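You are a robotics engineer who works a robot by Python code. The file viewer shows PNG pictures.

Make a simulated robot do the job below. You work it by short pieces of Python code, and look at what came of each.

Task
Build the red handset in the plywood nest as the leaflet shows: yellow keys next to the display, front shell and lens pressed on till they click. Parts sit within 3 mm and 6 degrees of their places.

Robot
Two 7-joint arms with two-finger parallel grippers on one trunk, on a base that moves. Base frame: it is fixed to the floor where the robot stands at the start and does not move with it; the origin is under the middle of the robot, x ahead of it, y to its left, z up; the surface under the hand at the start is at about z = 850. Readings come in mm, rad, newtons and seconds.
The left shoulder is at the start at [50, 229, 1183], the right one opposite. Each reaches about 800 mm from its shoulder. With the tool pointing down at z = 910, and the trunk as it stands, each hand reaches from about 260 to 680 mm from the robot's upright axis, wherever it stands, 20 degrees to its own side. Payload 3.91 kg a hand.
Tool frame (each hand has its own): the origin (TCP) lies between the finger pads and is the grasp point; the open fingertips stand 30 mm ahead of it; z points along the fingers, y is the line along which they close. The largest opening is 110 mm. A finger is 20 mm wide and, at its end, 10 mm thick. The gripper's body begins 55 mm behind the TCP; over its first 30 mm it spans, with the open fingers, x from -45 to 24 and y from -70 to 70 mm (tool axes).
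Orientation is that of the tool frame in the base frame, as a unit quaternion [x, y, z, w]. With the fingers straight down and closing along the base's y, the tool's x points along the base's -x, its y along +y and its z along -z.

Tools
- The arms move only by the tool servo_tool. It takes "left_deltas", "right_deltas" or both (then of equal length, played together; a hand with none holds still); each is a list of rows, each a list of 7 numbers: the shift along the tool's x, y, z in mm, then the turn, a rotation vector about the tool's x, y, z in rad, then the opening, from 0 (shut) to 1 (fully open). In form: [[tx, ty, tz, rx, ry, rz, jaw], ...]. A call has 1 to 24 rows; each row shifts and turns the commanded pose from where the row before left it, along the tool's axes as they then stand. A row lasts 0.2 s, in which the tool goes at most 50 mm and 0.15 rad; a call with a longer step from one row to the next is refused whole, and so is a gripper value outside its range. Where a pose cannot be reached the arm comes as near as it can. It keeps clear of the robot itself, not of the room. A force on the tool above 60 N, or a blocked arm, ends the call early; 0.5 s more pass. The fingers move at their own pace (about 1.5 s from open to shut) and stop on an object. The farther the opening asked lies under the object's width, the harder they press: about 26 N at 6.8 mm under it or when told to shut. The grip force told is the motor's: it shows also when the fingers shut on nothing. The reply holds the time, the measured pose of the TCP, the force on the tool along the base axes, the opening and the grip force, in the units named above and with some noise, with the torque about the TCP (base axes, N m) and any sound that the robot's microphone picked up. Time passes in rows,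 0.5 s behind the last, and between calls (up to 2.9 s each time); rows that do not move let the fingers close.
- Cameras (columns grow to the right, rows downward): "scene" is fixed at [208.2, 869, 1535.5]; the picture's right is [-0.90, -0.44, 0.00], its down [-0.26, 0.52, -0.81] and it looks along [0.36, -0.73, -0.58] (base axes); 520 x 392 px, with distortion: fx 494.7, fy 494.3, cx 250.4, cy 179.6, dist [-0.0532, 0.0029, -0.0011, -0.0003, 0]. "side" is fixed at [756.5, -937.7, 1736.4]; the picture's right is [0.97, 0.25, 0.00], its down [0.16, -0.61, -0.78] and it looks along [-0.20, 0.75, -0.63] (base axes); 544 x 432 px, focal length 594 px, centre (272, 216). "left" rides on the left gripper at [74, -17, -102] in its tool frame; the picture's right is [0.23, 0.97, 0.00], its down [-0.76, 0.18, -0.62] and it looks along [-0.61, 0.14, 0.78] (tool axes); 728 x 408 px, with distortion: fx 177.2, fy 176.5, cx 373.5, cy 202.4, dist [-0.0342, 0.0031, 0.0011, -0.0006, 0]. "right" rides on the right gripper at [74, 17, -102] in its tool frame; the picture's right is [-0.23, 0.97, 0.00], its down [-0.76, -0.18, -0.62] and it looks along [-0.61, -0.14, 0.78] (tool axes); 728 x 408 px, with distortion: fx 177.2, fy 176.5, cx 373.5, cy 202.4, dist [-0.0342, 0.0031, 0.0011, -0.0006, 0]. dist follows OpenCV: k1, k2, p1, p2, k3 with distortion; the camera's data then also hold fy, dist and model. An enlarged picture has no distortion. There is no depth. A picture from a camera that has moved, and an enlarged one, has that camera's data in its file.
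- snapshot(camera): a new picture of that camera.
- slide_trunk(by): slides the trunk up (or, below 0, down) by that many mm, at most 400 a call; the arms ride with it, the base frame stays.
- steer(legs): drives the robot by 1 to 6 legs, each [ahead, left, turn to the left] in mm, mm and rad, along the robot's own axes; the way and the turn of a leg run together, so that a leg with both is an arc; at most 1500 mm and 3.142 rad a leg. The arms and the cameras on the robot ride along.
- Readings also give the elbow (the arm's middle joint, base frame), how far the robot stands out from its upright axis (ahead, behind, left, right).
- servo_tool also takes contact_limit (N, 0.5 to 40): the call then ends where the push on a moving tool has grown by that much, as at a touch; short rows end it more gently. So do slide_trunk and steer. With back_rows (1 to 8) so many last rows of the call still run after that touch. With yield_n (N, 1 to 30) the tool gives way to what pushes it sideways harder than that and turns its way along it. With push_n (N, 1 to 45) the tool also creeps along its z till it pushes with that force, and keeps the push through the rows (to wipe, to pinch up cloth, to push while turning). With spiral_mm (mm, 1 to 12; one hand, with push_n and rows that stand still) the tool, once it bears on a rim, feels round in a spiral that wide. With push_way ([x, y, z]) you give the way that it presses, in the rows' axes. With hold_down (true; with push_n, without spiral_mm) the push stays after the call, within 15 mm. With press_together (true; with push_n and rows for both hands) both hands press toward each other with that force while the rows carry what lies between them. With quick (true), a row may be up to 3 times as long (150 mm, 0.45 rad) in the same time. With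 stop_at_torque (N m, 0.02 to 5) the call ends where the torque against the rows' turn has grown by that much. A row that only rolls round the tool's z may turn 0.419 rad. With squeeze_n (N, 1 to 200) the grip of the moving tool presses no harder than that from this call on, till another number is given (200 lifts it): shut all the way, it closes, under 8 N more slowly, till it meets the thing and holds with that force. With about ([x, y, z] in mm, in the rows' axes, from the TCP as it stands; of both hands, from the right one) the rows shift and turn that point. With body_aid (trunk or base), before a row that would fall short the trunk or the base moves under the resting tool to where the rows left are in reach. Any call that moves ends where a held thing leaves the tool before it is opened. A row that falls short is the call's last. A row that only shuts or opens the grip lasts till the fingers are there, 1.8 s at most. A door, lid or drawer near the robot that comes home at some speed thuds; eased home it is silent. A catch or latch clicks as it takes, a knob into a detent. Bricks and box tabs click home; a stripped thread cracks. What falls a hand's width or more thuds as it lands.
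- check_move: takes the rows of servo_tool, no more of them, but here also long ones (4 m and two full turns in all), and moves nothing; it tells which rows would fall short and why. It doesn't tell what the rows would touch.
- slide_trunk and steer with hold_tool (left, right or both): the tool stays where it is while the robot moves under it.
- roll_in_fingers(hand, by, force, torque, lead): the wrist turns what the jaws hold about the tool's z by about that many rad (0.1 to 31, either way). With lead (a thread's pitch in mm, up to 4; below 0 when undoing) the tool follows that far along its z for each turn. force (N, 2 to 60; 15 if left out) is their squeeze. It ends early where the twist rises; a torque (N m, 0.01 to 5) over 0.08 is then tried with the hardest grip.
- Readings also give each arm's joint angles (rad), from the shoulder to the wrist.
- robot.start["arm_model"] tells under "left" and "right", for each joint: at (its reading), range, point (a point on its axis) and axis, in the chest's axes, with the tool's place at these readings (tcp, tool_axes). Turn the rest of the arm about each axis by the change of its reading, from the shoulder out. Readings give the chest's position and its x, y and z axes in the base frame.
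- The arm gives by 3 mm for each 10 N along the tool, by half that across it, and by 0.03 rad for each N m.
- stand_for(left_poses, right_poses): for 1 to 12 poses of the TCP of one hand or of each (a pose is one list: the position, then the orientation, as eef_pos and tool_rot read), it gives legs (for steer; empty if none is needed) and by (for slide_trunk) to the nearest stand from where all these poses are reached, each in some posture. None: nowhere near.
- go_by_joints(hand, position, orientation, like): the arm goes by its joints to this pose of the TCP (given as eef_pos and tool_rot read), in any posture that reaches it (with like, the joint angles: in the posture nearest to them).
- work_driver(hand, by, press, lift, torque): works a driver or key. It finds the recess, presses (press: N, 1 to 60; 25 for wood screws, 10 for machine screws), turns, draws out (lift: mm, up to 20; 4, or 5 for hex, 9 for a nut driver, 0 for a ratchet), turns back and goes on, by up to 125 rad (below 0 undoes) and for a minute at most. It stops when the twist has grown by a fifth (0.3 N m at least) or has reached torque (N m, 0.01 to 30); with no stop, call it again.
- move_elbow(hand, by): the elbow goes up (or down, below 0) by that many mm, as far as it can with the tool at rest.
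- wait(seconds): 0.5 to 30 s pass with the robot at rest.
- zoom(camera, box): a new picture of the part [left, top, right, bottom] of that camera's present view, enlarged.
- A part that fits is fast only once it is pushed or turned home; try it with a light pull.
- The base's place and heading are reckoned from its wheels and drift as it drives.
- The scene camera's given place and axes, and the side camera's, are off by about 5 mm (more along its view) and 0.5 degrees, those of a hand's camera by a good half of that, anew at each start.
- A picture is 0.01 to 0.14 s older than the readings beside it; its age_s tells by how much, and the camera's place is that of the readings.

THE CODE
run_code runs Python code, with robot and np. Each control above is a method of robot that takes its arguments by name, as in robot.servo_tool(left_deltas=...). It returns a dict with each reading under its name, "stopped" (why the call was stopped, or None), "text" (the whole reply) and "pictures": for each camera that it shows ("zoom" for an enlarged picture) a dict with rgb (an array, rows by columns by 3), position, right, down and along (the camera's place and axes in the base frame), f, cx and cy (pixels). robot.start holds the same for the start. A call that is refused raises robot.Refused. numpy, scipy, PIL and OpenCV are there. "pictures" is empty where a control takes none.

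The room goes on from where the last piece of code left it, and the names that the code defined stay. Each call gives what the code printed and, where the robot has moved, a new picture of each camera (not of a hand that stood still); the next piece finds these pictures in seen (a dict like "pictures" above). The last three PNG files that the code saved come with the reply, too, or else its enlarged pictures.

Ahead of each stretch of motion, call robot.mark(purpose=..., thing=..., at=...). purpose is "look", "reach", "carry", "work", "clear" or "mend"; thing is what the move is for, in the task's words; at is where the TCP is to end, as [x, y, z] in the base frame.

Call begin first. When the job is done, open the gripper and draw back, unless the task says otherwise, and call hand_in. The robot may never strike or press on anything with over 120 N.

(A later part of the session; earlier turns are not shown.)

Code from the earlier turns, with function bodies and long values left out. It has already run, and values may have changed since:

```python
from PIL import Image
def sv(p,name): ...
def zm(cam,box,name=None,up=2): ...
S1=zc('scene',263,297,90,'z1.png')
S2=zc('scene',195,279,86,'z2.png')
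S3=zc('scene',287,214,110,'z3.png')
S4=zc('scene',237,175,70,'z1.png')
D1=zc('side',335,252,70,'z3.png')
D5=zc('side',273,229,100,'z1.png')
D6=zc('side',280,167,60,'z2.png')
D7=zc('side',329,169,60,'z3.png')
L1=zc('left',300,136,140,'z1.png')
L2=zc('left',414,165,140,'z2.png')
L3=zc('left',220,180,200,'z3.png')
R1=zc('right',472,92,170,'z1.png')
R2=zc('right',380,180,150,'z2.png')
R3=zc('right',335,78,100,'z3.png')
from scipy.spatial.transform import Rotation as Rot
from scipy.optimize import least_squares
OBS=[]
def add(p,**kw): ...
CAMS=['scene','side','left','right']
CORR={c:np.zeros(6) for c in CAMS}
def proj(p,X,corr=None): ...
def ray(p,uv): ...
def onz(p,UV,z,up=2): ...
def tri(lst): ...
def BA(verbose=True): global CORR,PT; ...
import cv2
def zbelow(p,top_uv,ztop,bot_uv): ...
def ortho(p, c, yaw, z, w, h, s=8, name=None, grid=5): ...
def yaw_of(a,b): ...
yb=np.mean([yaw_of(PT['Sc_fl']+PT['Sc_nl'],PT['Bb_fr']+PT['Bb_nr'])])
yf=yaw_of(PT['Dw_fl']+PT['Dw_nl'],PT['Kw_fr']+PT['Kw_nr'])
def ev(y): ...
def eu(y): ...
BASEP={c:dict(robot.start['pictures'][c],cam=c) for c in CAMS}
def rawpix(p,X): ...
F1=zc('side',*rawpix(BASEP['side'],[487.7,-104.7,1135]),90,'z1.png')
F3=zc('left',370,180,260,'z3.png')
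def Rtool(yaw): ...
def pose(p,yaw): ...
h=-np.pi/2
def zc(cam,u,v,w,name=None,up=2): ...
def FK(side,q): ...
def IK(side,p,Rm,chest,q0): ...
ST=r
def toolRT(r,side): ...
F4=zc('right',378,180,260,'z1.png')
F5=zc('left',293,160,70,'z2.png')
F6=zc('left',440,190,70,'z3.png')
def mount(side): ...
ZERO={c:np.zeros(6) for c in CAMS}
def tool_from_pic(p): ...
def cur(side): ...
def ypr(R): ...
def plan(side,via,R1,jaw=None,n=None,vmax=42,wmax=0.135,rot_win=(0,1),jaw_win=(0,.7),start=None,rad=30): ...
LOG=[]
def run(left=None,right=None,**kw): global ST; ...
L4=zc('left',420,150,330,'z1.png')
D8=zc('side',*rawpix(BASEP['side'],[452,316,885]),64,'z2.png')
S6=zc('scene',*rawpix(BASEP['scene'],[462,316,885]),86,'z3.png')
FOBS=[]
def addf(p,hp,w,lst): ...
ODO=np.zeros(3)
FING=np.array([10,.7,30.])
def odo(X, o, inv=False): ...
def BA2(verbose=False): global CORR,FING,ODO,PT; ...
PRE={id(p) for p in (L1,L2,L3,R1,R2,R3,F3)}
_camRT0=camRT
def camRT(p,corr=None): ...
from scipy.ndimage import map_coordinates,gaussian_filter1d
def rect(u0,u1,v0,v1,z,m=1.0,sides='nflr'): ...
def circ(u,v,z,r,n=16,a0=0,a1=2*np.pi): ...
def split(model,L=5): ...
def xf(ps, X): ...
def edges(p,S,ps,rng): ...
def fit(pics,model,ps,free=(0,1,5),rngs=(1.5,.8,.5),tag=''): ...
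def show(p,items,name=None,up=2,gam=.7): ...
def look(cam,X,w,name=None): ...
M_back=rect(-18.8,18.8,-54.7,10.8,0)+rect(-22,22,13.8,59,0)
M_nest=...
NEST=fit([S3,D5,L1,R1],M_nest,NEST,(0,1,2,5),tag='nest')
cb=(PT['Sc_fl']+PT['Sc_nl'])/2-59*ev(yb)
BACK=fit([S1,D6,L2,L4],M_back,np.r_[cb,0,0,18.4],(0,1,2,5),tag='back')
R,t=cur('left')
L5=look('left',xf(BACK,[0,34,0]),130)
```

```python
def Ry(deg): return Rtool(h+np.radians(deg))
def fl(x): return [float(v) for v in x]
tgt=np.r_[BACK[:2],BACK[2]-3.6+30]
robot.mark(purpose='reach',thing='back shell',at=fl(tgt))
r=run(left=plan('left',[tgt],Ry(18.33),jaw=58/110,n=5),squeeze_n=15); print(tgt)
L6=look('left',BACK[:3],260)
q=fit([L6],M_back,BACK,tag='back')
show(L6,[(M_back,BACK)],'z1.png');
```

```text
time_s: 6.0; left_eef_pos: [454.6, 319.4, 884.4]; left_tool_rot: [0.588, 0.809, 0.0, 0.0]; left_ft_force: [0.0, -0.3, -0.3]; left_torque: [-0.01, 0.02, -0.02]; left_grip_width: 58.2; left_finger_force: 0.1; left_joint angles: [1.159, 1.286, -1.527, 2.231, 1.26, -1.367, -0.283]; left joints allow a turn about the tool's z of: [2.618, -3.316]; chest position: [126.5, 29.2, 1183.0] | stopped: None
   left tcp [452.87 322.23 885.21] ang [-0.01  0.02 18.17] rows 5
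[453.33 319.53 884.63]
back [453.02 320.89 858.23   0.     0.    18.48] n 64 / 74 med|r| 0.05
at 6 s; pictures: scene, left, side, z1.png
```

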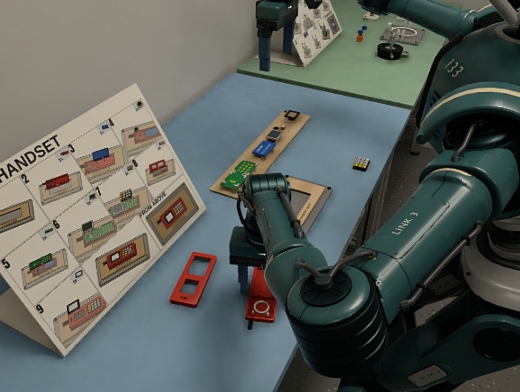

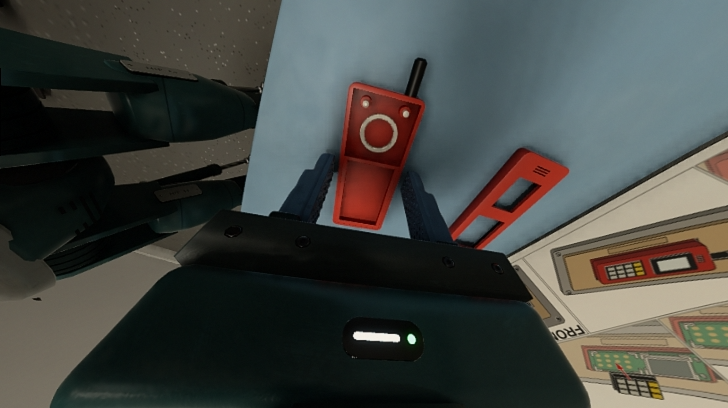

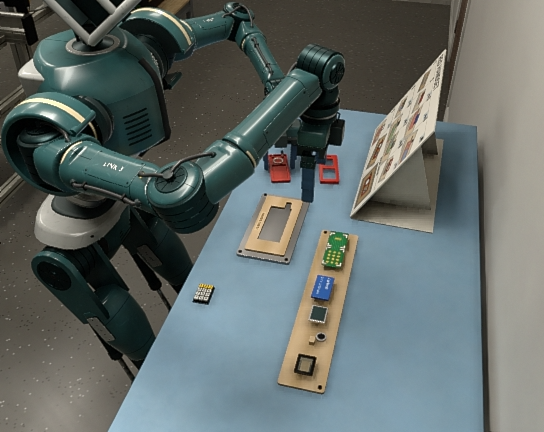

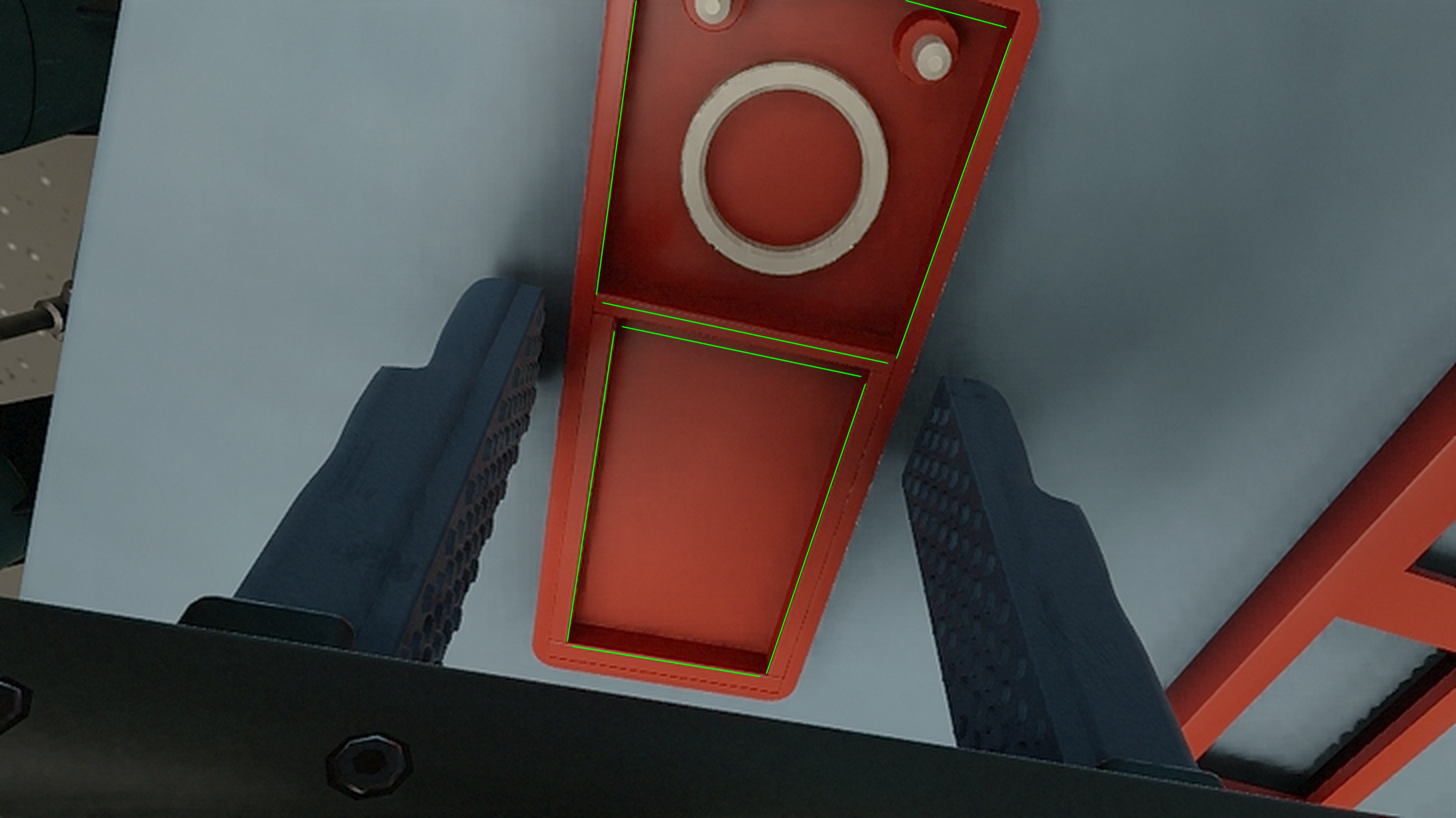

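```python
def tool_rep(p):
    Rc,tc=_camRT0(p,ZERO); Rm,tm=mount(p['cam']); R=Rc@Rm.T
    return R,tc-R@tm
def avg(lst):
    return Rot.from_matrix([a[0] for a in lst]).mean().as_matrix(),np.mean([a[1] for a in lst],0)
def fk_rep(r,side):
    t,R,_=FK(side,np.array(r[side+'_joint angles'])); C=np.array(r['chest axes']).T
    return C@R,C@t+r['chest position']
def mkstation(p,r,post=True,pr=False):
    side=p['cam']; l=[tool_rep(p),toolRT(r,side),fk_rep(r,side)]
    if pr: print(side,*[a[1] for a in l],*[ypr(a[0]) for a in l])
    R,t=avg(l); return dict(R=R,t=t,post=post,d=np.zeros(6),side=side,w=r[side+'_grip_width'])
def stRT(s,d=None,o=None):
    d=s['d'] if d is None else d; o=ODO if o is None else o; R,t=s['R'],s['t']
    if s['post']: R,t=Rot.from_euler('z',o[2]).as_matrix()@R,odo(t,o)
    return Rot.from_rotvec(d[3:]).as_matrix()@R,t+d[:3]
def camRT(p,corr=None):
    if p['cam'] in('scene','side'): return _camRT0(p,corr)
    c=(corr or CORR)[p['cam']]; R,t=stRT(p['st']); Rm,tm=mount(p['cam']); Rc=R@Rm
    return Rc@Rot.from_rotvec(c[3:]).as_matrix(),t+R@tm+Rc@c[:3]
steer_r={'right_eef_pos':[614.4,-76.1,1142.9],'right_tool_rot':[0.001,1,0,0.001],'right_joint angles':[1.679,0.424,-1.241,1.47,-1.506,1.953,-2.068],'chest position':[126.3,29.2,1182.5],'chest axes':[[1.0,-0.0021,-0.0004],[0.0021,1.0,-0.0001],[0.0004,0.0001,1.0]],'right_grip_width':110}
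STS=[]
for ps,r_,post in(((L1,L2,L3,F3),robot.start,False),((R1,R2,R3),robot.start,False),((F4,),steer_r,True),((L4,L5),LOG[0],True),((L6,),LOG[1],True)):
    s=mkstation(ps[0],r_,post,True); STS.append(s)
    for p in ps: p['st']=s
F5['st']=F6['st']=STS[0]
NOW={'left':(ST['time_s'],STS[-1])}
def station(side):
    if NOW.get(side,(None,))[0]!=ST['time_s']:
        p=dict(robot.snapshot(camera=side)['pictures'][side],cam=side); NOW[side]=(ST['time_s'],mkstation(p,ST))
    BASEP[side]['st']=NOW[side][1]
    return NOW[side][1]
def cur(side): return stRT(station(side))
def look(cam,X,w,name=None):
    s=station(cam) if cam in('left','right') else None
    p=zc(cam,*rawpix(BASEP[cam],X),w,name)
    if s: p['st']=s
    return p
def BA3():
    global CORR,PT,ODO,FING
    names=sorted({k for _,k,_ in OBS}); X0=np.array([PT[n] for n in names]); idx={n:i for i,n in enumerate(names)}
    sig={'scene':[4,4,8,.007,.007,.007],'side':[4,4,8,.007,.007,.007],'left':[2,2,4,.004,.004,.004],'right':[2,2,4,.004,.004,.004]}
    groups=[[n for n in names if n[:2] in('P_','A_')],[n for n in names if n[:2]=='s_'],[n for n in names if n[:3] in('Kw_','Dw_')],[n for n in names if n[:3] in('Bb_','Sc_')],[n for n in names if n[:3]=='ts_']]
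    byp={}
    for p,k,uv in OBS: byp.setdefault(id(p),[p,[],[]]); byp[id(p)][1].append(idx[k]); byp[id(p)][2].append(uv)
    sts=list({id(p['st']):p['st'] for p,_,_ in byp.values() if 'st' in p}.values()); ns=6*len(sts)
    def setx(x):
        global CORR,ODO,FING
        CORR={c:x[6*i:6*i+6].copy() for i,c in enumerate(CAMS)}; ODO=x[24:27].copy(); FING=x[27:30].copy()
        for i,s in enumerate(sts): s['d']=x[30+6*i:36+6*i].copy()
        return x[30+ns:].reshape(-1,3)
    def fres():
        r=[]
        for p,hp,w,sx,sy,uv in FOBS:
            R,t=stRT(hp['st']); X=R@np.array([sx*FING[0],sy*(w/2+FING[1]),FING[2]])+t
            r.append((proj(p,X)-uv)*np.linalg.norm(X-camRT(p)[1])/p['f'])
        return np.array(r)
    def res(x):
        X=setx(x); r=[]
        for p,ii,uv in byp.values(): r.append(((proj(p,X[ii])-np.array(uv))/0.4).ravel())
        for c in CAMS: r.append(CORR[c]/sig[c])
        for s in sts: r.append(s['d']/[.35,.35,.35,.001,.001,.001])
        r.append(ODO/[3,3,.005]); r.append((FING-[10,.9,30])/[.3,.5,.1]); r.append(fres().ravel()/0.15)
        for g in groups:
            z=X[[idx[n] for n in g],2]; r.append((z-z.mean())/0.05)
        return np.concatenate(r)
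    x0=np.concatenate([np.concatenate([CORR[c] for c in CAMS]),ODO,FING]+[s['d'] for s in sts]+[X0.ravel()])
    s=least_squares(res,x0,x_scale='jac',loss='soft_l1',max_nfev=25); X=setx(s.x)
    PT={n:X[i] for n,i in idx.items()}
    for c in CAMS: print(c,CORR[c][:3],np.degrees(CORR[c][3:]))
    print('odo',ODO[:2],np.degrees(ODO[2]),'fing',FING,'cost',s.cost); print(fres().T)
    for q in sts: print(q['side'],q['d'][:3],np.degrees(q['d'][3:]))
    print({n:PT[n] for n in ['P_fl','P_nr','Sc_fl','Bb_nr','Dw_fl','p0m','spk','k1','Ln_nl','s_nr','s_fl']})
BA3()
```

```text
left [ 408.84  219.99 1135.02] [ 409.5  218.6 1135.7] [ 410.07  219.39 1136.41] [ 0.03  0.12 90.01] [ 0.11  0.11 90.  ] [-0.05  0.1  90.07]
right [ 487.94 -104.32 1144.63] [ 487.7 -104.7 1144.2] [ 488.07 -105.03 1144.26] [-0.02  0.03 90.02] [-0.11 -0.   89.89] [ 0.06  0.02 90.01]
right [ 614.03  -76.81 1143.39] [ 614.4  -76.1 1142.9] [ 613.79  -76.37 1142.94] [ 0.02  0.04 89.9 ] [-0.11 -0.   89.89] [-0.01  0.09 89.96]
left [451.99 316.26 914.58] [452.2 316.4 914.8] [452.88 315.91 914.  ] [-0.14  0.   18.33] [-0.07  0.09 18.48] [ 0.02  0.03 18.55]
left [453.57 320.52 885.21] [454.6 319.4 884.4] [454.87 318.04 884.55] [-0.01  0.02 17.97] [ 0.    0.   17.98] [ 0.01  0.01 17.83]
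scene [-2.16  1.17 10.17] [-0.25 -0.04 -0.38]
side [ 1.66 -0.07 -4.4 ] [0.1  0.06 0.06]
left [2.52 0.99 3.56] [-0.06  0.09 -0.02]
right [ 0.65 -1.59 -2.16] [0.05 0.17 0.07]
odo [-0.43  0.69] 0.09450844989815987 fing [ 9.78  0.95 30.  ] cost 101.35348855350122
[[-0.08  0.08  0.05 -0.53 -0.01 -0.1   0.05 -0.   -0.03  0.16 -0.08 -0.03  0.24  0.12 -0.04 -0.27  0.05 -0.05  0.13 -0.54]
 [-0.01  0.06 -0.16  0.05 -0.07  0.4   0.05 -0.16  0.08 -0.23  0.13 -0.06 -0.   -0.01  0.05 -0.02  0.05  0.02 -0.09 -0.01]]
left [-0.06  0.12 -0.07] [ 0.02 -0.   -0.03]
right [ 0.04 -0.13 -0.64] [-0.02 -0.    0.02]
left [ 0.01 -0.1   0.1 ] [ 0.   -0.01  0.02]
right [-0.01  0.11  0.54] [ 0.01 -0.   -0.02]
{'P_fl': array([527.4 , 147.17, 863.22]), 'P_nr': array([476.31,  21.8 , 863.22]), 'Sc_fl': array([455.58, 382.03, 858.34]), 'Bb_nr': array([452.73, 261.26, 858.32]), 'Dw_fl': array([584.38, 390.37, 859.85]), 'p0m': array([652.15, -16.12, 866.91]), 'spk': array([ 667.01, -214.22,  860.83]), 'k1': array([ 402.61, -143.17,  859.61]), 'Ln_nl': array([ 641.54, -276.35,  870.21]), 's_nr': array([449.78, -22.79, 859.71]), 's_fl': array([553.74, 191.69, 859.71])}
at 6 s; pictures: none, as the robot has not moved
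```

```python
def jfit(objs,sts=(),rngs=(1.6,.8,.5),pr=True,sg=(.5,.5,.45,.0011,.0011,.0011)):
    """objs: [name, model, pose, free, pics]; sts: hand stations refined with them"""
    O=[[n,split(m),np.array(ps,float),list(fr),pics] for n,m,ps,fr,pics in objs]
    def setx(x):
        k=0
        for s in sts: s['d']=x[k:k+6]*sg; k+=6
        for o in O: o[2][o[3]]=x[k:k+len(o[3])]; k+=len(o[3])
    x=np.concatenate([s['d']/sg for s in sts]+[o[2][o[3]] for o in O]); ns=6*len(sts)
    for rng in rngs:
        E=[]
        for o in O:
            for p in o[4]:
                es=edges(p,o[1],o[2],rng)
                if es: E.append((o,p,o[1].mean(1)[[e[0] for e in es]],np.array([e[1] for e in es]),np.array([e[2] for e in es]),np.array([e[3] for e in es])))
        def parts(): return [((proj(p,xf(o[2],M))-uv)*n).sum(1)*mm for o,p,M,uv,n,mm in E]
        def res(x):
            setx(x); r=np.concatenate(parts()); r=np.sign(r)*.15*np.sqrt(np.log1p((r/.15)**2))
            return np.r_[r/.25,x[:ns]]
        s=least_squares(res,x,diff_step=None); x=s.x; setx(x)
    if pr:
        for o in O: print(o[0],o[2],' '.join('%s:%d/%.2f'%(e[1]['cam'],len(r),np.median(abs(r))) for e,r in zip(E,parts()) if e[0] is o))
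        for q in sts: R,t=stRT(q); print(' ',q['side'],'tcp',t,ypr(R),'d',q['d'][:3])
    return [o[2] for o in O]
def sizefit(pics,mk,ps,par,free=(0,1,2,5)):
    par=np.array(par,float); ps=np.array(ps,float); free=list(free)
    def S_(par):
        o=[]
        for a,b in mk(*par):
            a,b=np.array(a,float),np.array(b,float); o+=[(a+(b-a)*i/6,a+(b-a)*(i+1)/6) for i in range(6)]
        return np.array(o)
    for rng in(1,.6,.5):
        S=S_(par); E=[(p,edges(p,S,ps,rng)) for p in pics]
        def res(x):
            q=ps.copy(); q[free]=x[:len(free)]; M=S_(x[len(free):]).mean(1)
            return np.concatenate([((proj(p,xf(q,M[[e[0] for e in es]]))-np.array([e[1] for e in es]))*np.array([e[2] for e in es])).sum(1)*np.array([e[3] for e in es]) for p,es in E if es])
        s=least_squares(res,np.r_[ps[free],par],loss='cauchy',f_scale=.15); ps[free]=s.x[:len(free)]; par=s.x[len(free):]
    print(ps,par,len(s.fun),'%.2f'%np.median(abs(s.fun))); return ps,par
mk_nest=lambda a,b,c,d,e: rect(-a,a,-b,b,0,sides='nfr')+[((-24.5,b,0),(6,b,0)),((c,64,0),(c,85,0)),((d,64,0),(d,85,0)),((8,e,0),(20,e,0))]
NEST,par=sizefit([S3,D5,L1,R1],mk_nest,NEST,[25.6,62.6,7,21,85.7]); M_nest=mk_nest(*par)
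mk_back=lambda a,b,c,d,e: rect(-a,a,b,c,0)+rect(-d,d,e,59,0)
BACK,par=sizefit([S1,D6,L2,L4,D8],mk_back,BACK,[18.8,-54.7,10.8,22,13.8]); M_back=mk_back(*par)
jfit([['back',M_back,BACK,(),[L6]]],[station('left')]);
D9=look('side',BACK[:3],60)
def M_fing(w): return [seg for s in(-1,1) for seg in [((-9.8,s*(w/2+.95),30),(9.8,s*(w/2+.95),30))]+[((x,s*(w/2+.95),30),(x,s*(w/2+6),30)) for x in(-9.8,9.8)]+[((x,s*(w/2+.95),30),(x,s*(w/2+.95),15)) for x in(-9.8,9.8)]]
def tpose(side): R,t=cur(side); return np.r_[t,Rot.from_matrix(R).as_euler('xyz',degrees=True)]
show(D9,[(M_back,BACK),(M_fing(58.2),tpose('left'))],'z1.png');
```

```text
[501.9   84.46 863.18   0.     0.     0.04] [25.73 62.77  7.16 20.89 85.99] 167 0.04
[453.28 319.08 858.25   0.     0.    18.36] [ 18.84 -54.91  10.76  21.99  13.61] 237 0.06
back [453.28 319.08 858.25   0.     0.    18.36] left:64/0.05
  left tcp [453.56 320.08 884.59] [-0.02  0.02 18.05] d [ 0.12 -0.47 -0.13]
at 6 s; pictures: z1.png
```

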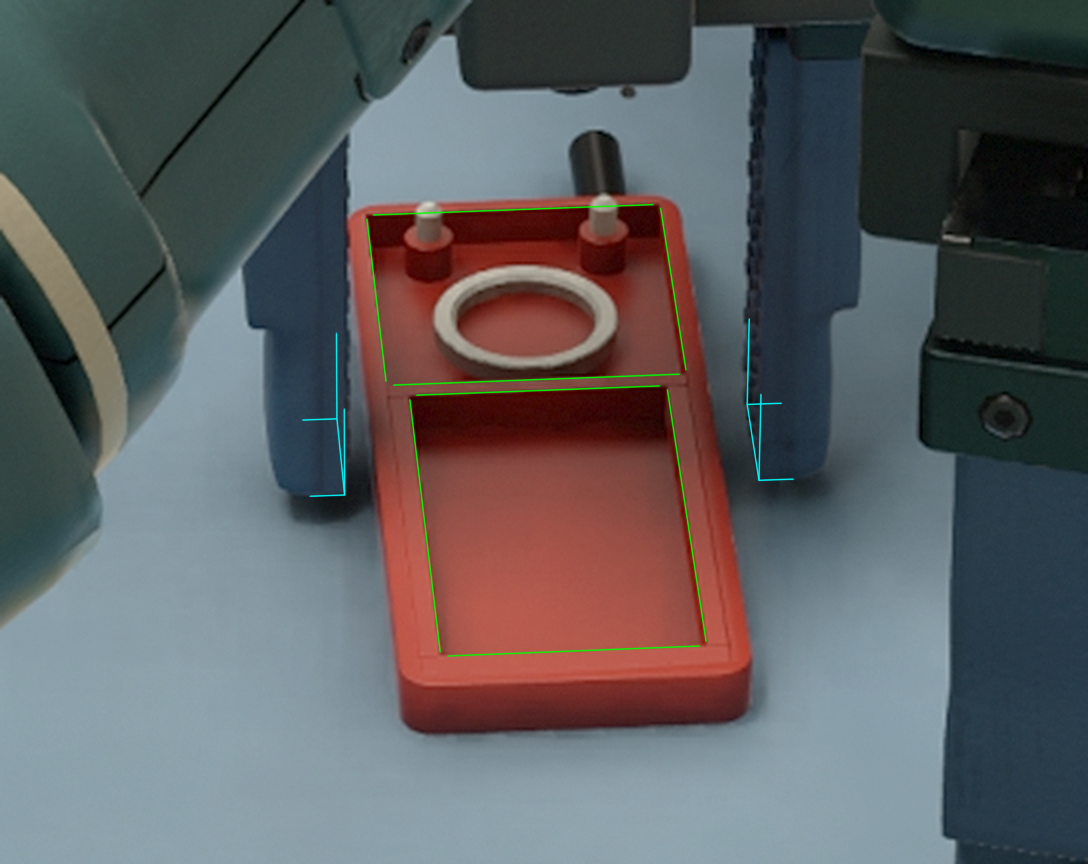

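```python
def still(j,n=1): return [[0,0,0,0,0,0,float(j)] for _ in range(n)]
r=run(left=still(0,2),squeeze_n=15)
L7=look('left',BACK[:3]+[0,20,0],330)
M_front=lambda a,b,c,d,e,f: rect(-a,a,b,c,0)+rect(-d,d,e,f,0)
mk_front=M_front
cf=(PT['Dw_fl']+PT['Dw_nl'])/2-42*ev(yf)
FRONT,par=sizefit([S2,D7,L2,L4],lambda a,b,d,e,f:mk_front(a,b,42,d,e,f),np.r_[cf,0,0,12.2],[13,8,16.5,-51.3,-4.2])
M_front=mk_front(par[0],par[1],42,*par[2:])
L8=look('left',FRONT[:3],220)
B,_=jfit([['back',M_back,BACK,(0,1,2,3,4,5),[L7,look('side',BACK[:3],60)]],['front',M_front,FRONT,(),[L8]]],[station('left')])
show(L7,[(M_back,B),(M_front,FRONT)],'z1.png');
```

```text
time_s: 7.2; left_eef_pos: [454.7, 319.6, 884.5]; left_tool_rot: [0.588, 0.809, 0.0, 0.0]; left_ft_force: [-0.3, -0.1, 0.1]; left_mean force: [0.11, 0.01, 0.24]; left_torque: [-0.01, -0.03, 0.0]; left_grip_width: 49.1; left_finger_force: 15.7; left_joint angles: [1.159, 1.288, -1.525, 2.231, 1.26, -1.367, -0.283]; left joints allow a turn about the tool's z of: [2.618, -3.316]; chest position: [126.5, 29.2, 1183.0] | stopped: None
   left tcp [453.6  320.91 884.98] ang [-0.01 -0.03 18.06] rows 2
[580.69 346.62 859.84   0.     0.    12.23] [ 12.97   8.11  16.68 -51.63  -4.36] 190 0.07
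back [453.83 319.31 858.19   0.06  -0.12  18.25] left:74/0.03 side:69/0.06
front [580.69 346.62 859.84   0.     0.    12.23] left:51/0.06
  left tcp [453.42 320.48 884.73] [-0.03 -0.01 18.07] d [-0.18 -0.43 -0.25]
at 7 s; pictures: scene, left, side, z1.png
```

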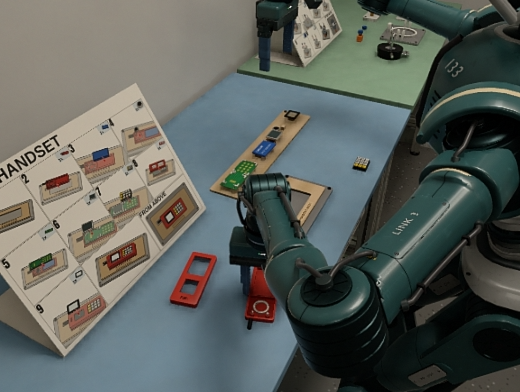

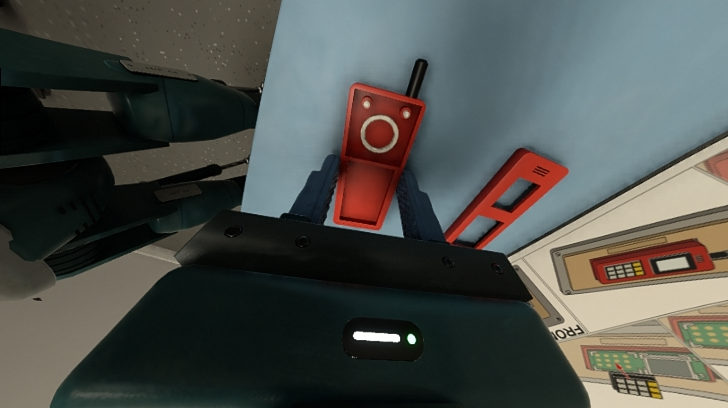

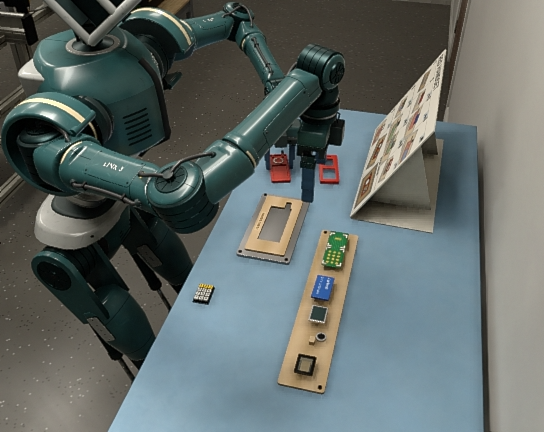

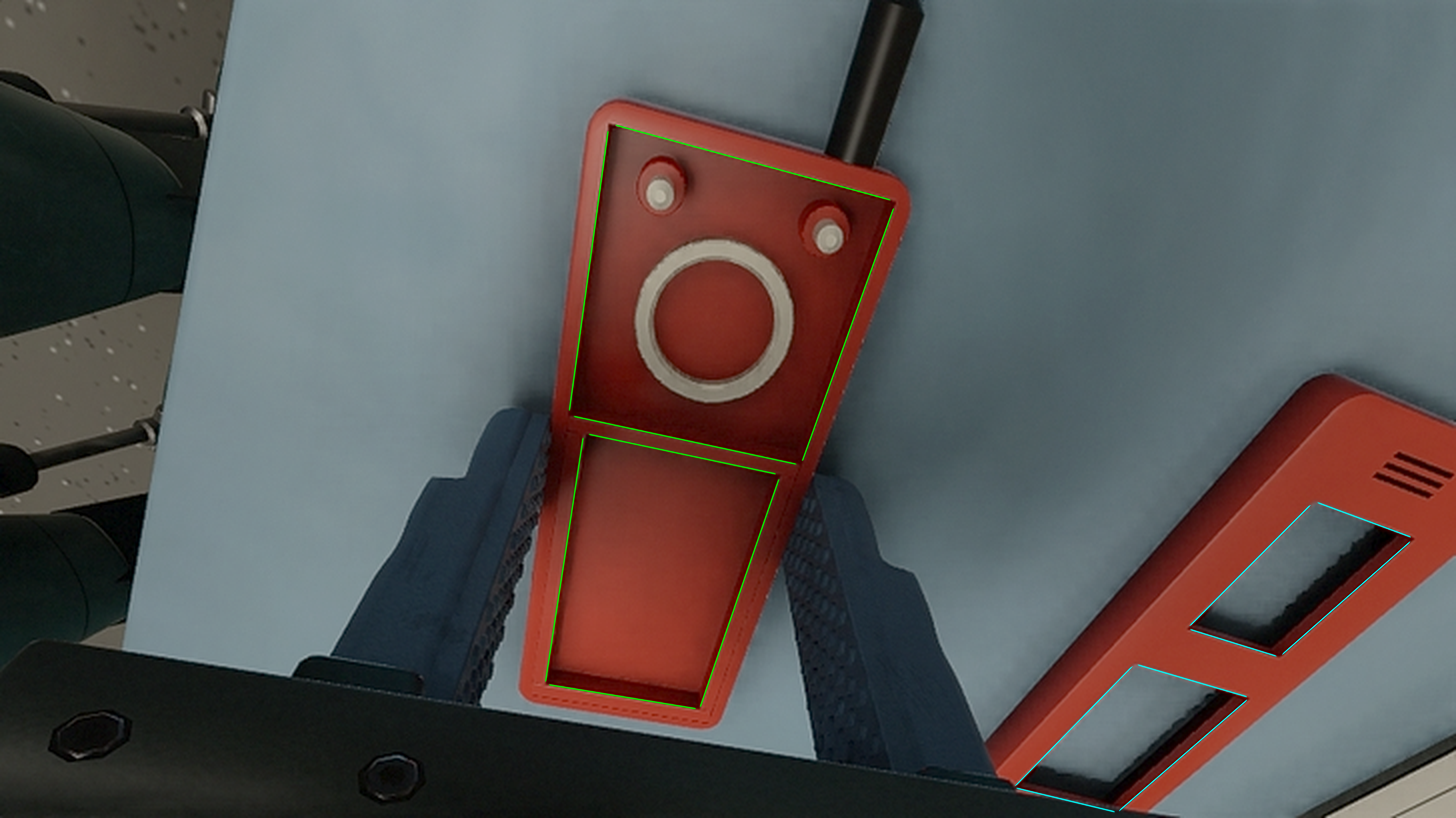

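```python
def PR(ps): return Rot.from_euler('xyz',ps[3:6],degrees=True).as_matrix()
def hold(side,ps):
    R,t=cur(side); return R.T@PR(ps),R.T@(ps[:3]-t)
def held(side,G):
    R,t=cur(side); return np.r_[t+R@G[1],Rot.from_matrix(R@G[0]).as_euler('xyz',degrees=True)]
def tool_for(G,Q):
    R=PR(Q)@G[0].T; return R,Q[:3]-R@G[1]
def off(ps,u=0,v=0,z=0): return np.r_[xf(ps,[u,v,z]),ps[3:]]
G=hold('left',B); print(G[1])
Rt,tt=tool_for(G,off(NEST,z=13)); t0=cur('left')[1]
robot.mark(purpose='carry',thing='back shell',at=fl(tt-[0,0,9.5]))
r=run(left=plan('left',[t0+[0,0,50],tt+[0,0,32],tt],Rt,vmax=38,rot_win=(.15,.85)))
print(tt)
B=held('left',G)
L9=look('left',NEST[:3]+[0,25,0],400); D10=look('side',NEST[:3],80); R5=look('right',NEST[:3],170)
show(L9,[(M_back,B),(M_nest,NEST)],'z1.png');show(D10,[(M_back,B),(M_nest,NEST)],'z2.png');show(R5,[(M_back,B),(M_nest,NEST)],'z3.png');
```

```text
[-1.23  0.02 26.54]
time_s: 10.0; left_eef_pos: [502.2, 84.2, 903.5]; left_tool_rot: [0.707, 0.708, -0.001, -0.001]; left_ft_force: [-0.2, -0.5, -0.6]; left_torque: [-0.01, -0.02, 0.02]; left_grip_width: 49.1; left_finger_force: 14.9; left_joint angles: [1.297, 0.464, -1.562, 1.923, 1.304, -1.546, -0.106]; left joints allow a turn about the tool's z of: [2.793, -3.316]; chest position: [126.5, 29.2, 1182.7] | stopped: None
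   left tcp [502.54  84.47 903.38] ang [-0.07  0.17  0.19] rows 12
[501.93  85.72 902.72]
at 10 s; pictures: scene, left, side, z1.png, z2.png, z3.png
```

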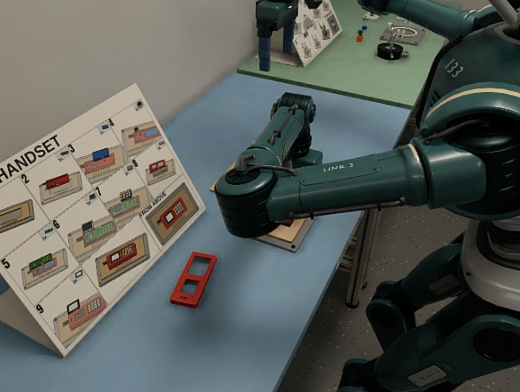

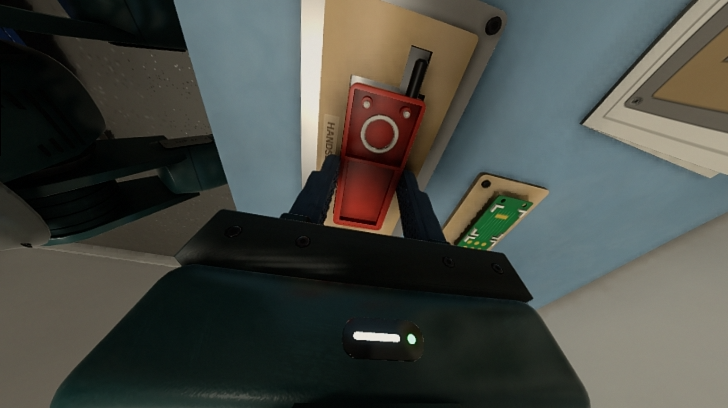

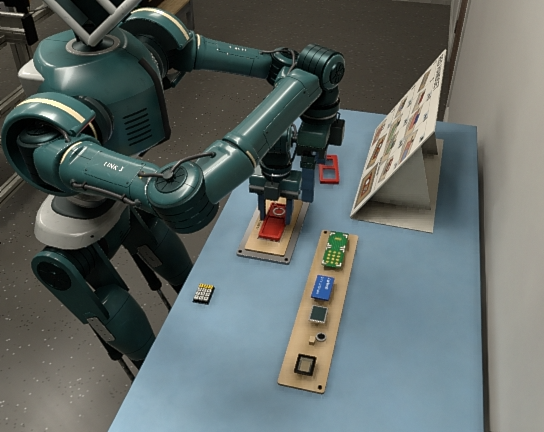

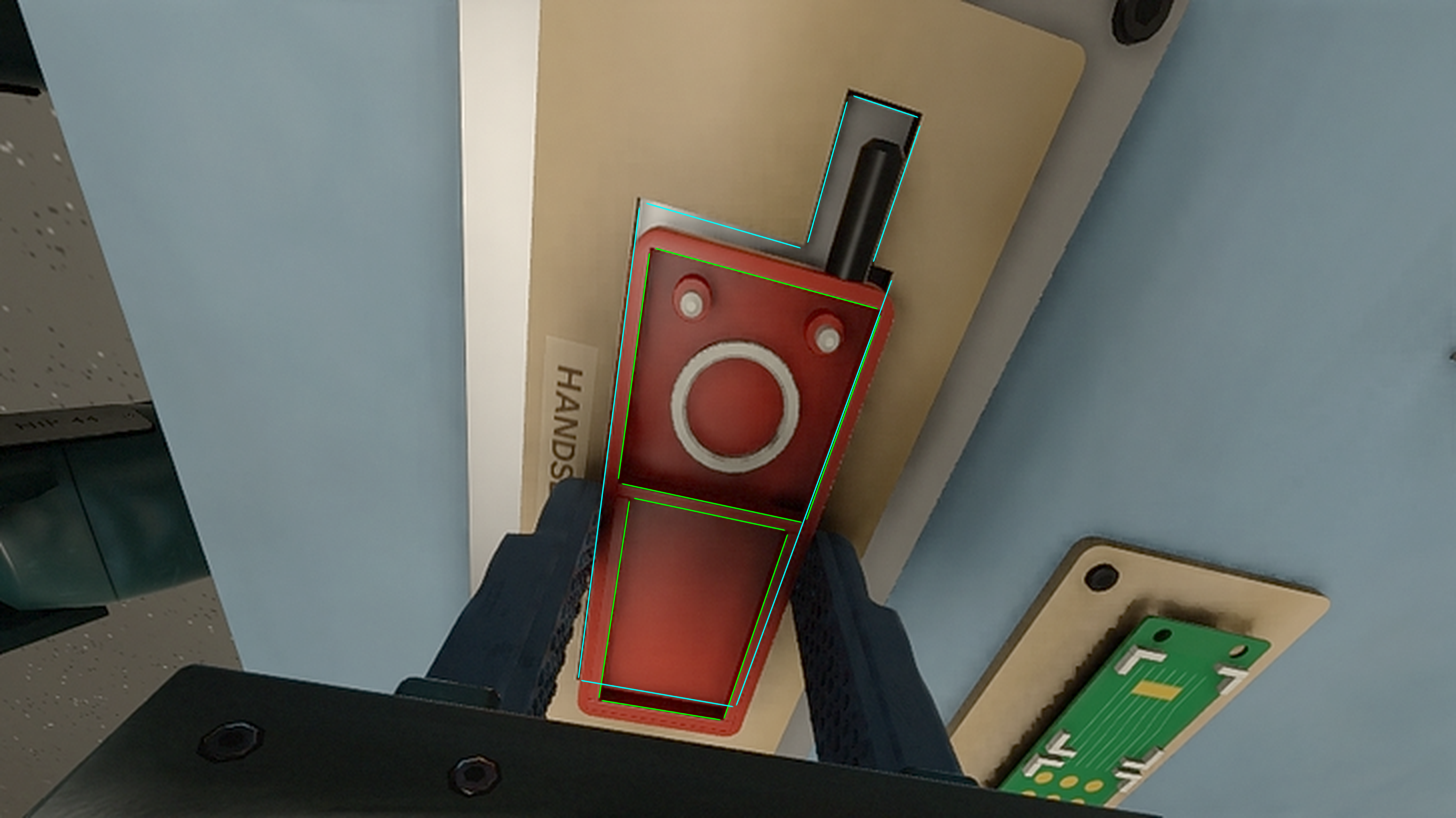

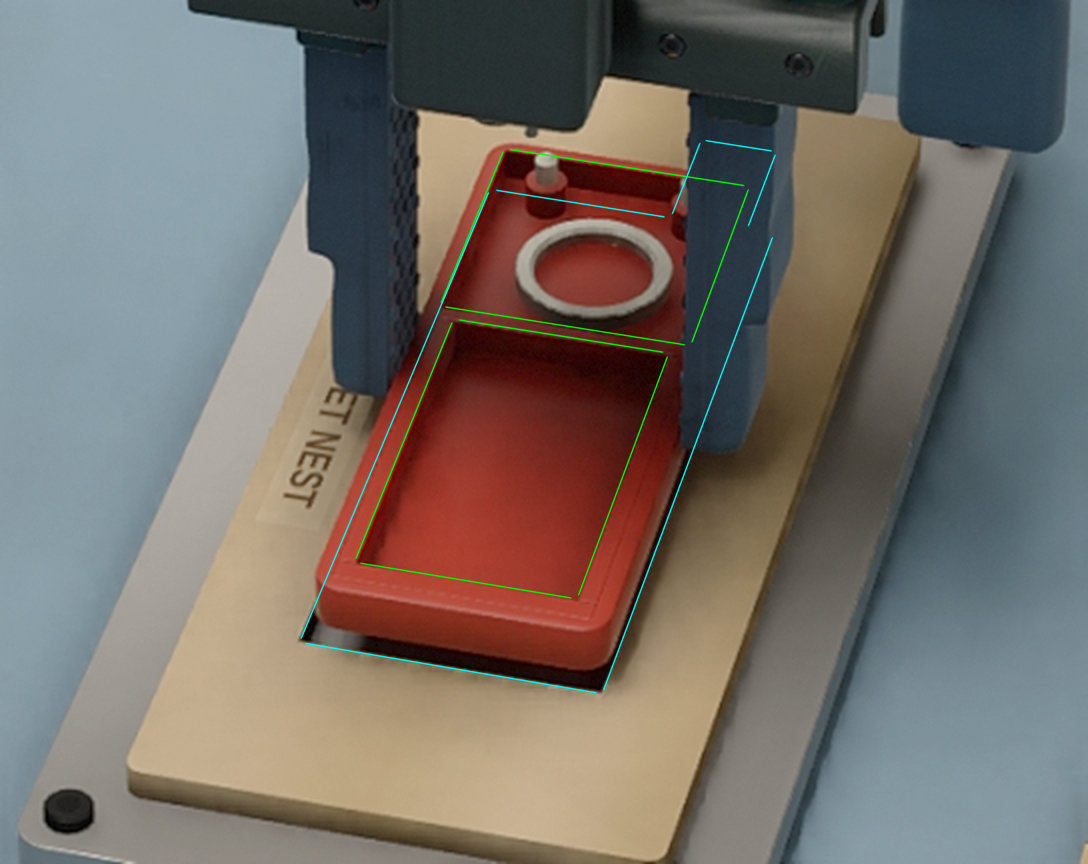

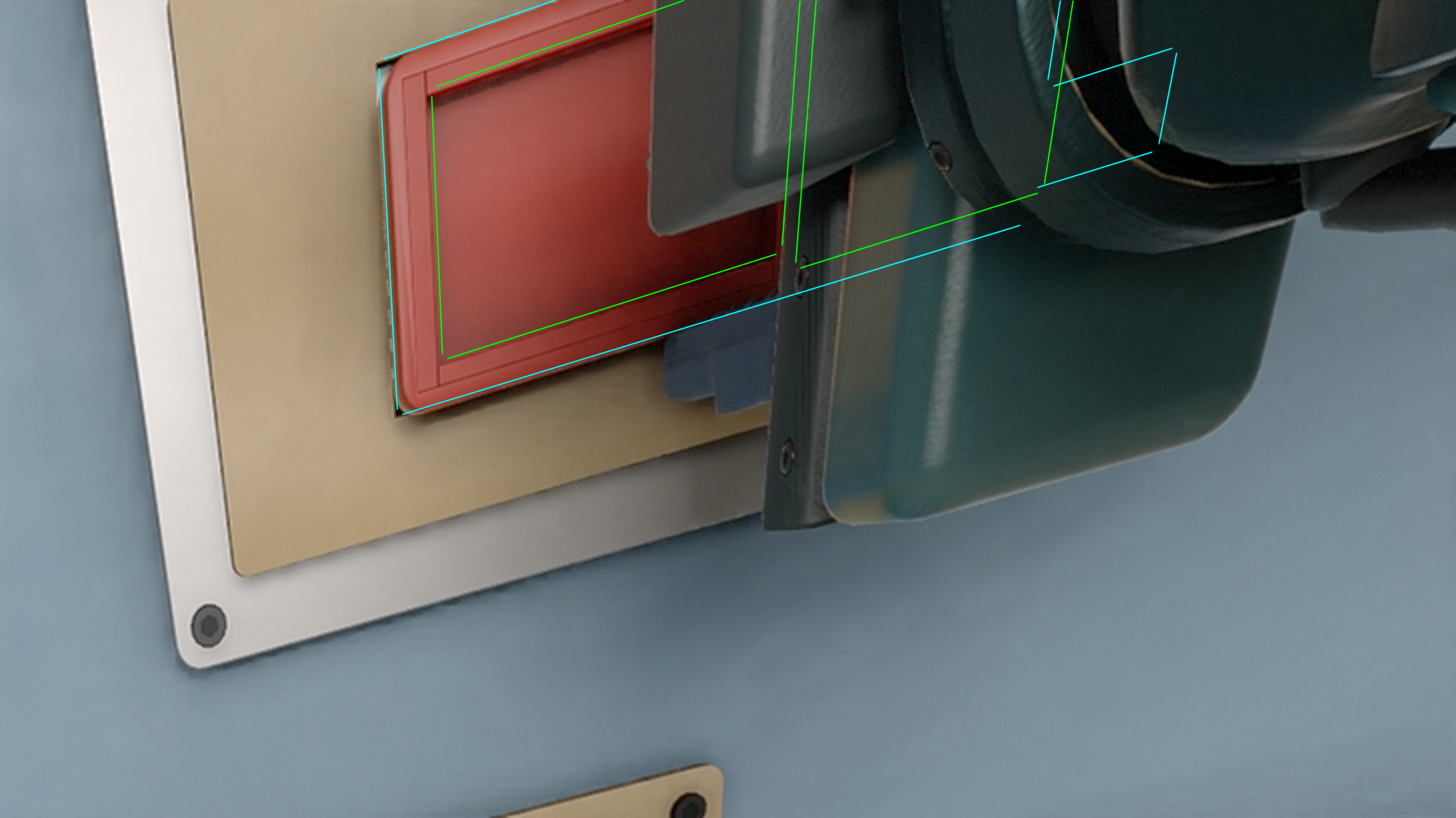

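```python
print([onz(R1,q,863.2)-NEST[:3] for q in((730,243),(690,664),(270,560),(1146,340))])
mk_ply=lambda a,b,c,d: rect(a,b,c,d,-.2,m=6)
q0=[onz(R1,q,863.2)-NEST[:3] for q in((730,243),(690,664),(270,560),(1146,340))]
_,par=sizefit([S3,D5,L1,R1],mk_ply,NEST,[q0[0][0],q0[1][0],q0[2][1],q0[3][1]],free=()); M_ply=mk_ply(*par)
M_notch=M_nest[3:]
M_pads=[s for i in(-1,0,1) for j in range(4) for s in circ(10.05*i,-12.7-11*j,0,3.05,8)]
M_brd=M_pads+circ(13.1,52.4,0,2.4,8)+circ(-13.1,52.4,0,2.4,8)+rect(-7.2,7.2,30.5,35.9,0,m=.5)
BRD=fit([S4,D1,R2,F4,L3],M_brd,np.r_[(PT['p0m']+PT['p3m'])/2+[0,29.2,0],0,0,0],(0,1,2,5),tag='board')
L10=look('left',NEST[:3]+[0,65,0],200)
B,_,_=jfit([['back',M_back,B,(0,1,2,3,4,5),[L9,L10,D10]],['nest',M_notch+M_ply,NEST,(),[L9,L10]],['brd',M_brd,BRD,(),[L9]]],[station('left')])
print(B-NEST)
show(L10,[(M_back,B),(M_notch+M_ply,NEST)],'z1.png');
```

```text
[array([-45.45,   4.04,   0.02]), array([44.19,  5.4 ,  0.02]), array([  -5.35, -100.03,    0.02]), array([-5.02, 99.82,  0.02])]
[501.9   84.46 863.18   0.     0.     0.04] [ -45.05   45.09 -100.13  100.1 ] 95 0.10
board [652.22  29.71 866.88   0.     0.     0.05] n 490 / 600 med|r| 0.06
back [502.84  82.68 876.82   0.02   0.03   0.35] left:74/0.06 left:18/0.03 side:61/0.04
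nest [501.9   84.46 863.18   0.     0.     0.04] left:70/0.04 left:41/0.05
brd [652.22  29.71 866.88   0.     0.     0.05] left:66/0.08
  left tcp [503.06  83.9  903.02] [-0.06  0.2   0.24] d [ 0.53 -0.57 -0.36]
[ 0.94 -1.78 13.64  0.02  0.03  0.31]
at 10 s; pictures: z1.png
```

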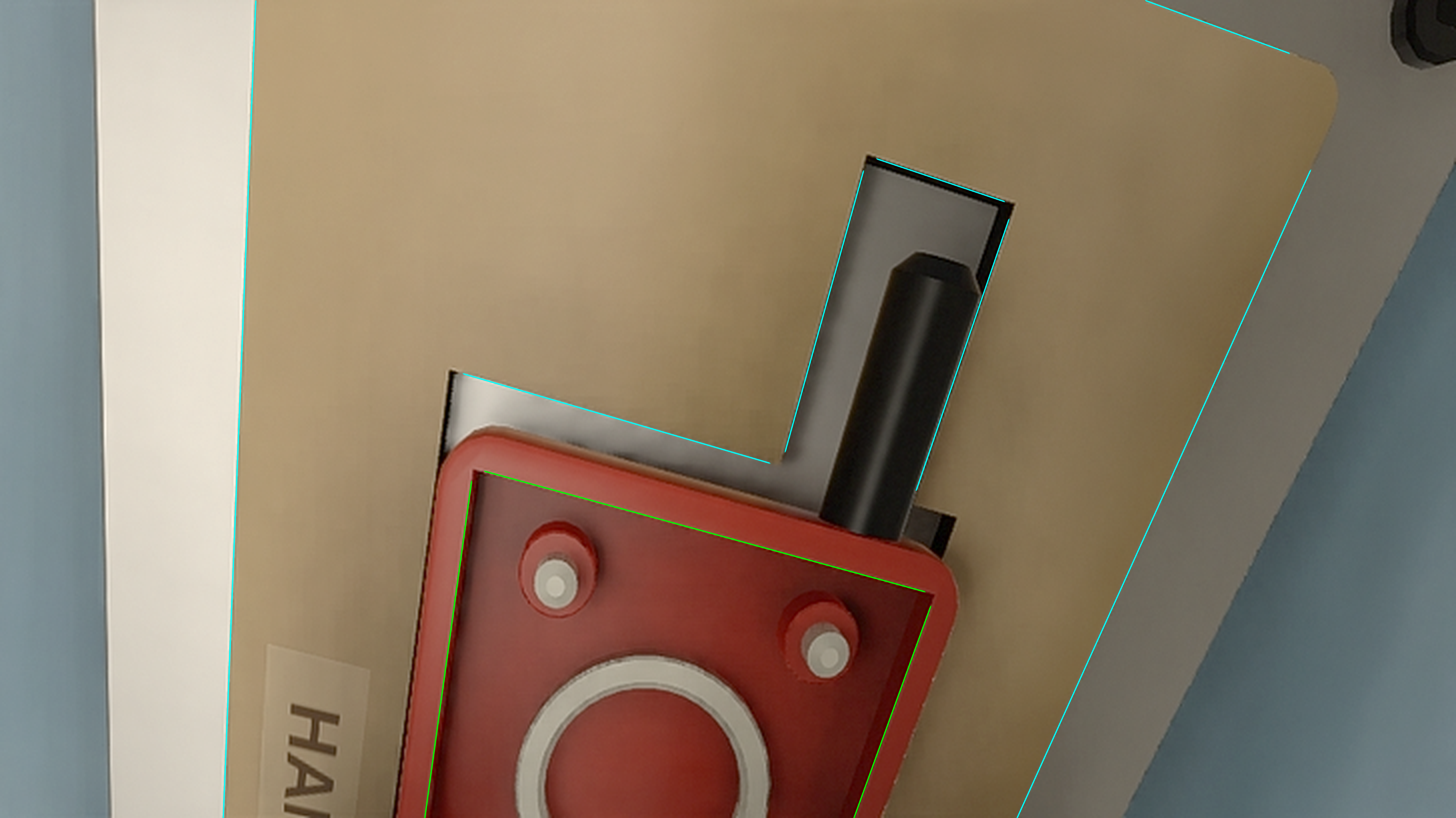

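```python
G=hold('left',B)
Rt,tt=tool_for(G,off(NEST,v=.1,z=10.3))
r=run(left=plan('left',[tt],Rt,n=3)); print(tt)
B=held('left',G)
L9=look('left',NEST[:3]+[0,25,0],400); D10=look('side',NEST[:3],80);L10=look('left',NEST[:3]+[0,65,0],200)
B,_,_=jfit([['back',M_back,B,(0,1,2,3,4,5),[L9,L10,D10]],['nest',M_notch+M_ply,NEST,(),[L9,L10]],['brd',M_brd,BRD,(),[L9]]],[station('left')])
print(B-NEST)
```

```text
time_s: 11.6; left_eef_pos: [503.1, 86.2, 899.6]; left_tool_rot: [0.71, 0.704, -0.001, 0.0]; left_ft_force: [-0.9, 0.1, 0.3]; left_torque: [-0.01, 0.02, 0.01]; left_grip_width: 49.1; left_finger_force: 14.7; left_joint angles: [1.29, 0.471, -1.567, 1.927, 1.295, -1.541, -0.115]; left joints allow a turn about the tool's z of: [2.793, -3.316]; chest position: [126.5, 29.2, 1182.7] | stopped: None
   left tcp [501.88  86.46 899.7 ] ang [-0.11  0.1  -0.3 ] rows 3
[502.12  85.79 899.68]
back [501.7   85.   872.73  -0.02  -0.03  -0.18] left:74/0.06 left:18/0.05 side:62/0.07
nest [501.9   84.46 863.18   0.     0.     0.04] left:67/0.08 left:39/0.03
brd [652.22  29.71 866.88   0.     0.     0.05] left:48/0.06
  left tcp [501.84  86.36 899.23] [-0.09  0.09 -0.32] d [-0.04 -0.11 -0.47]
[-0.2   0.55  9.55 -0.02 -0.03 -0.22]
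at 12 s; pictures: scene, left, side, 083_zoom.png, 084_zoom.png, 085_zoom.png
```

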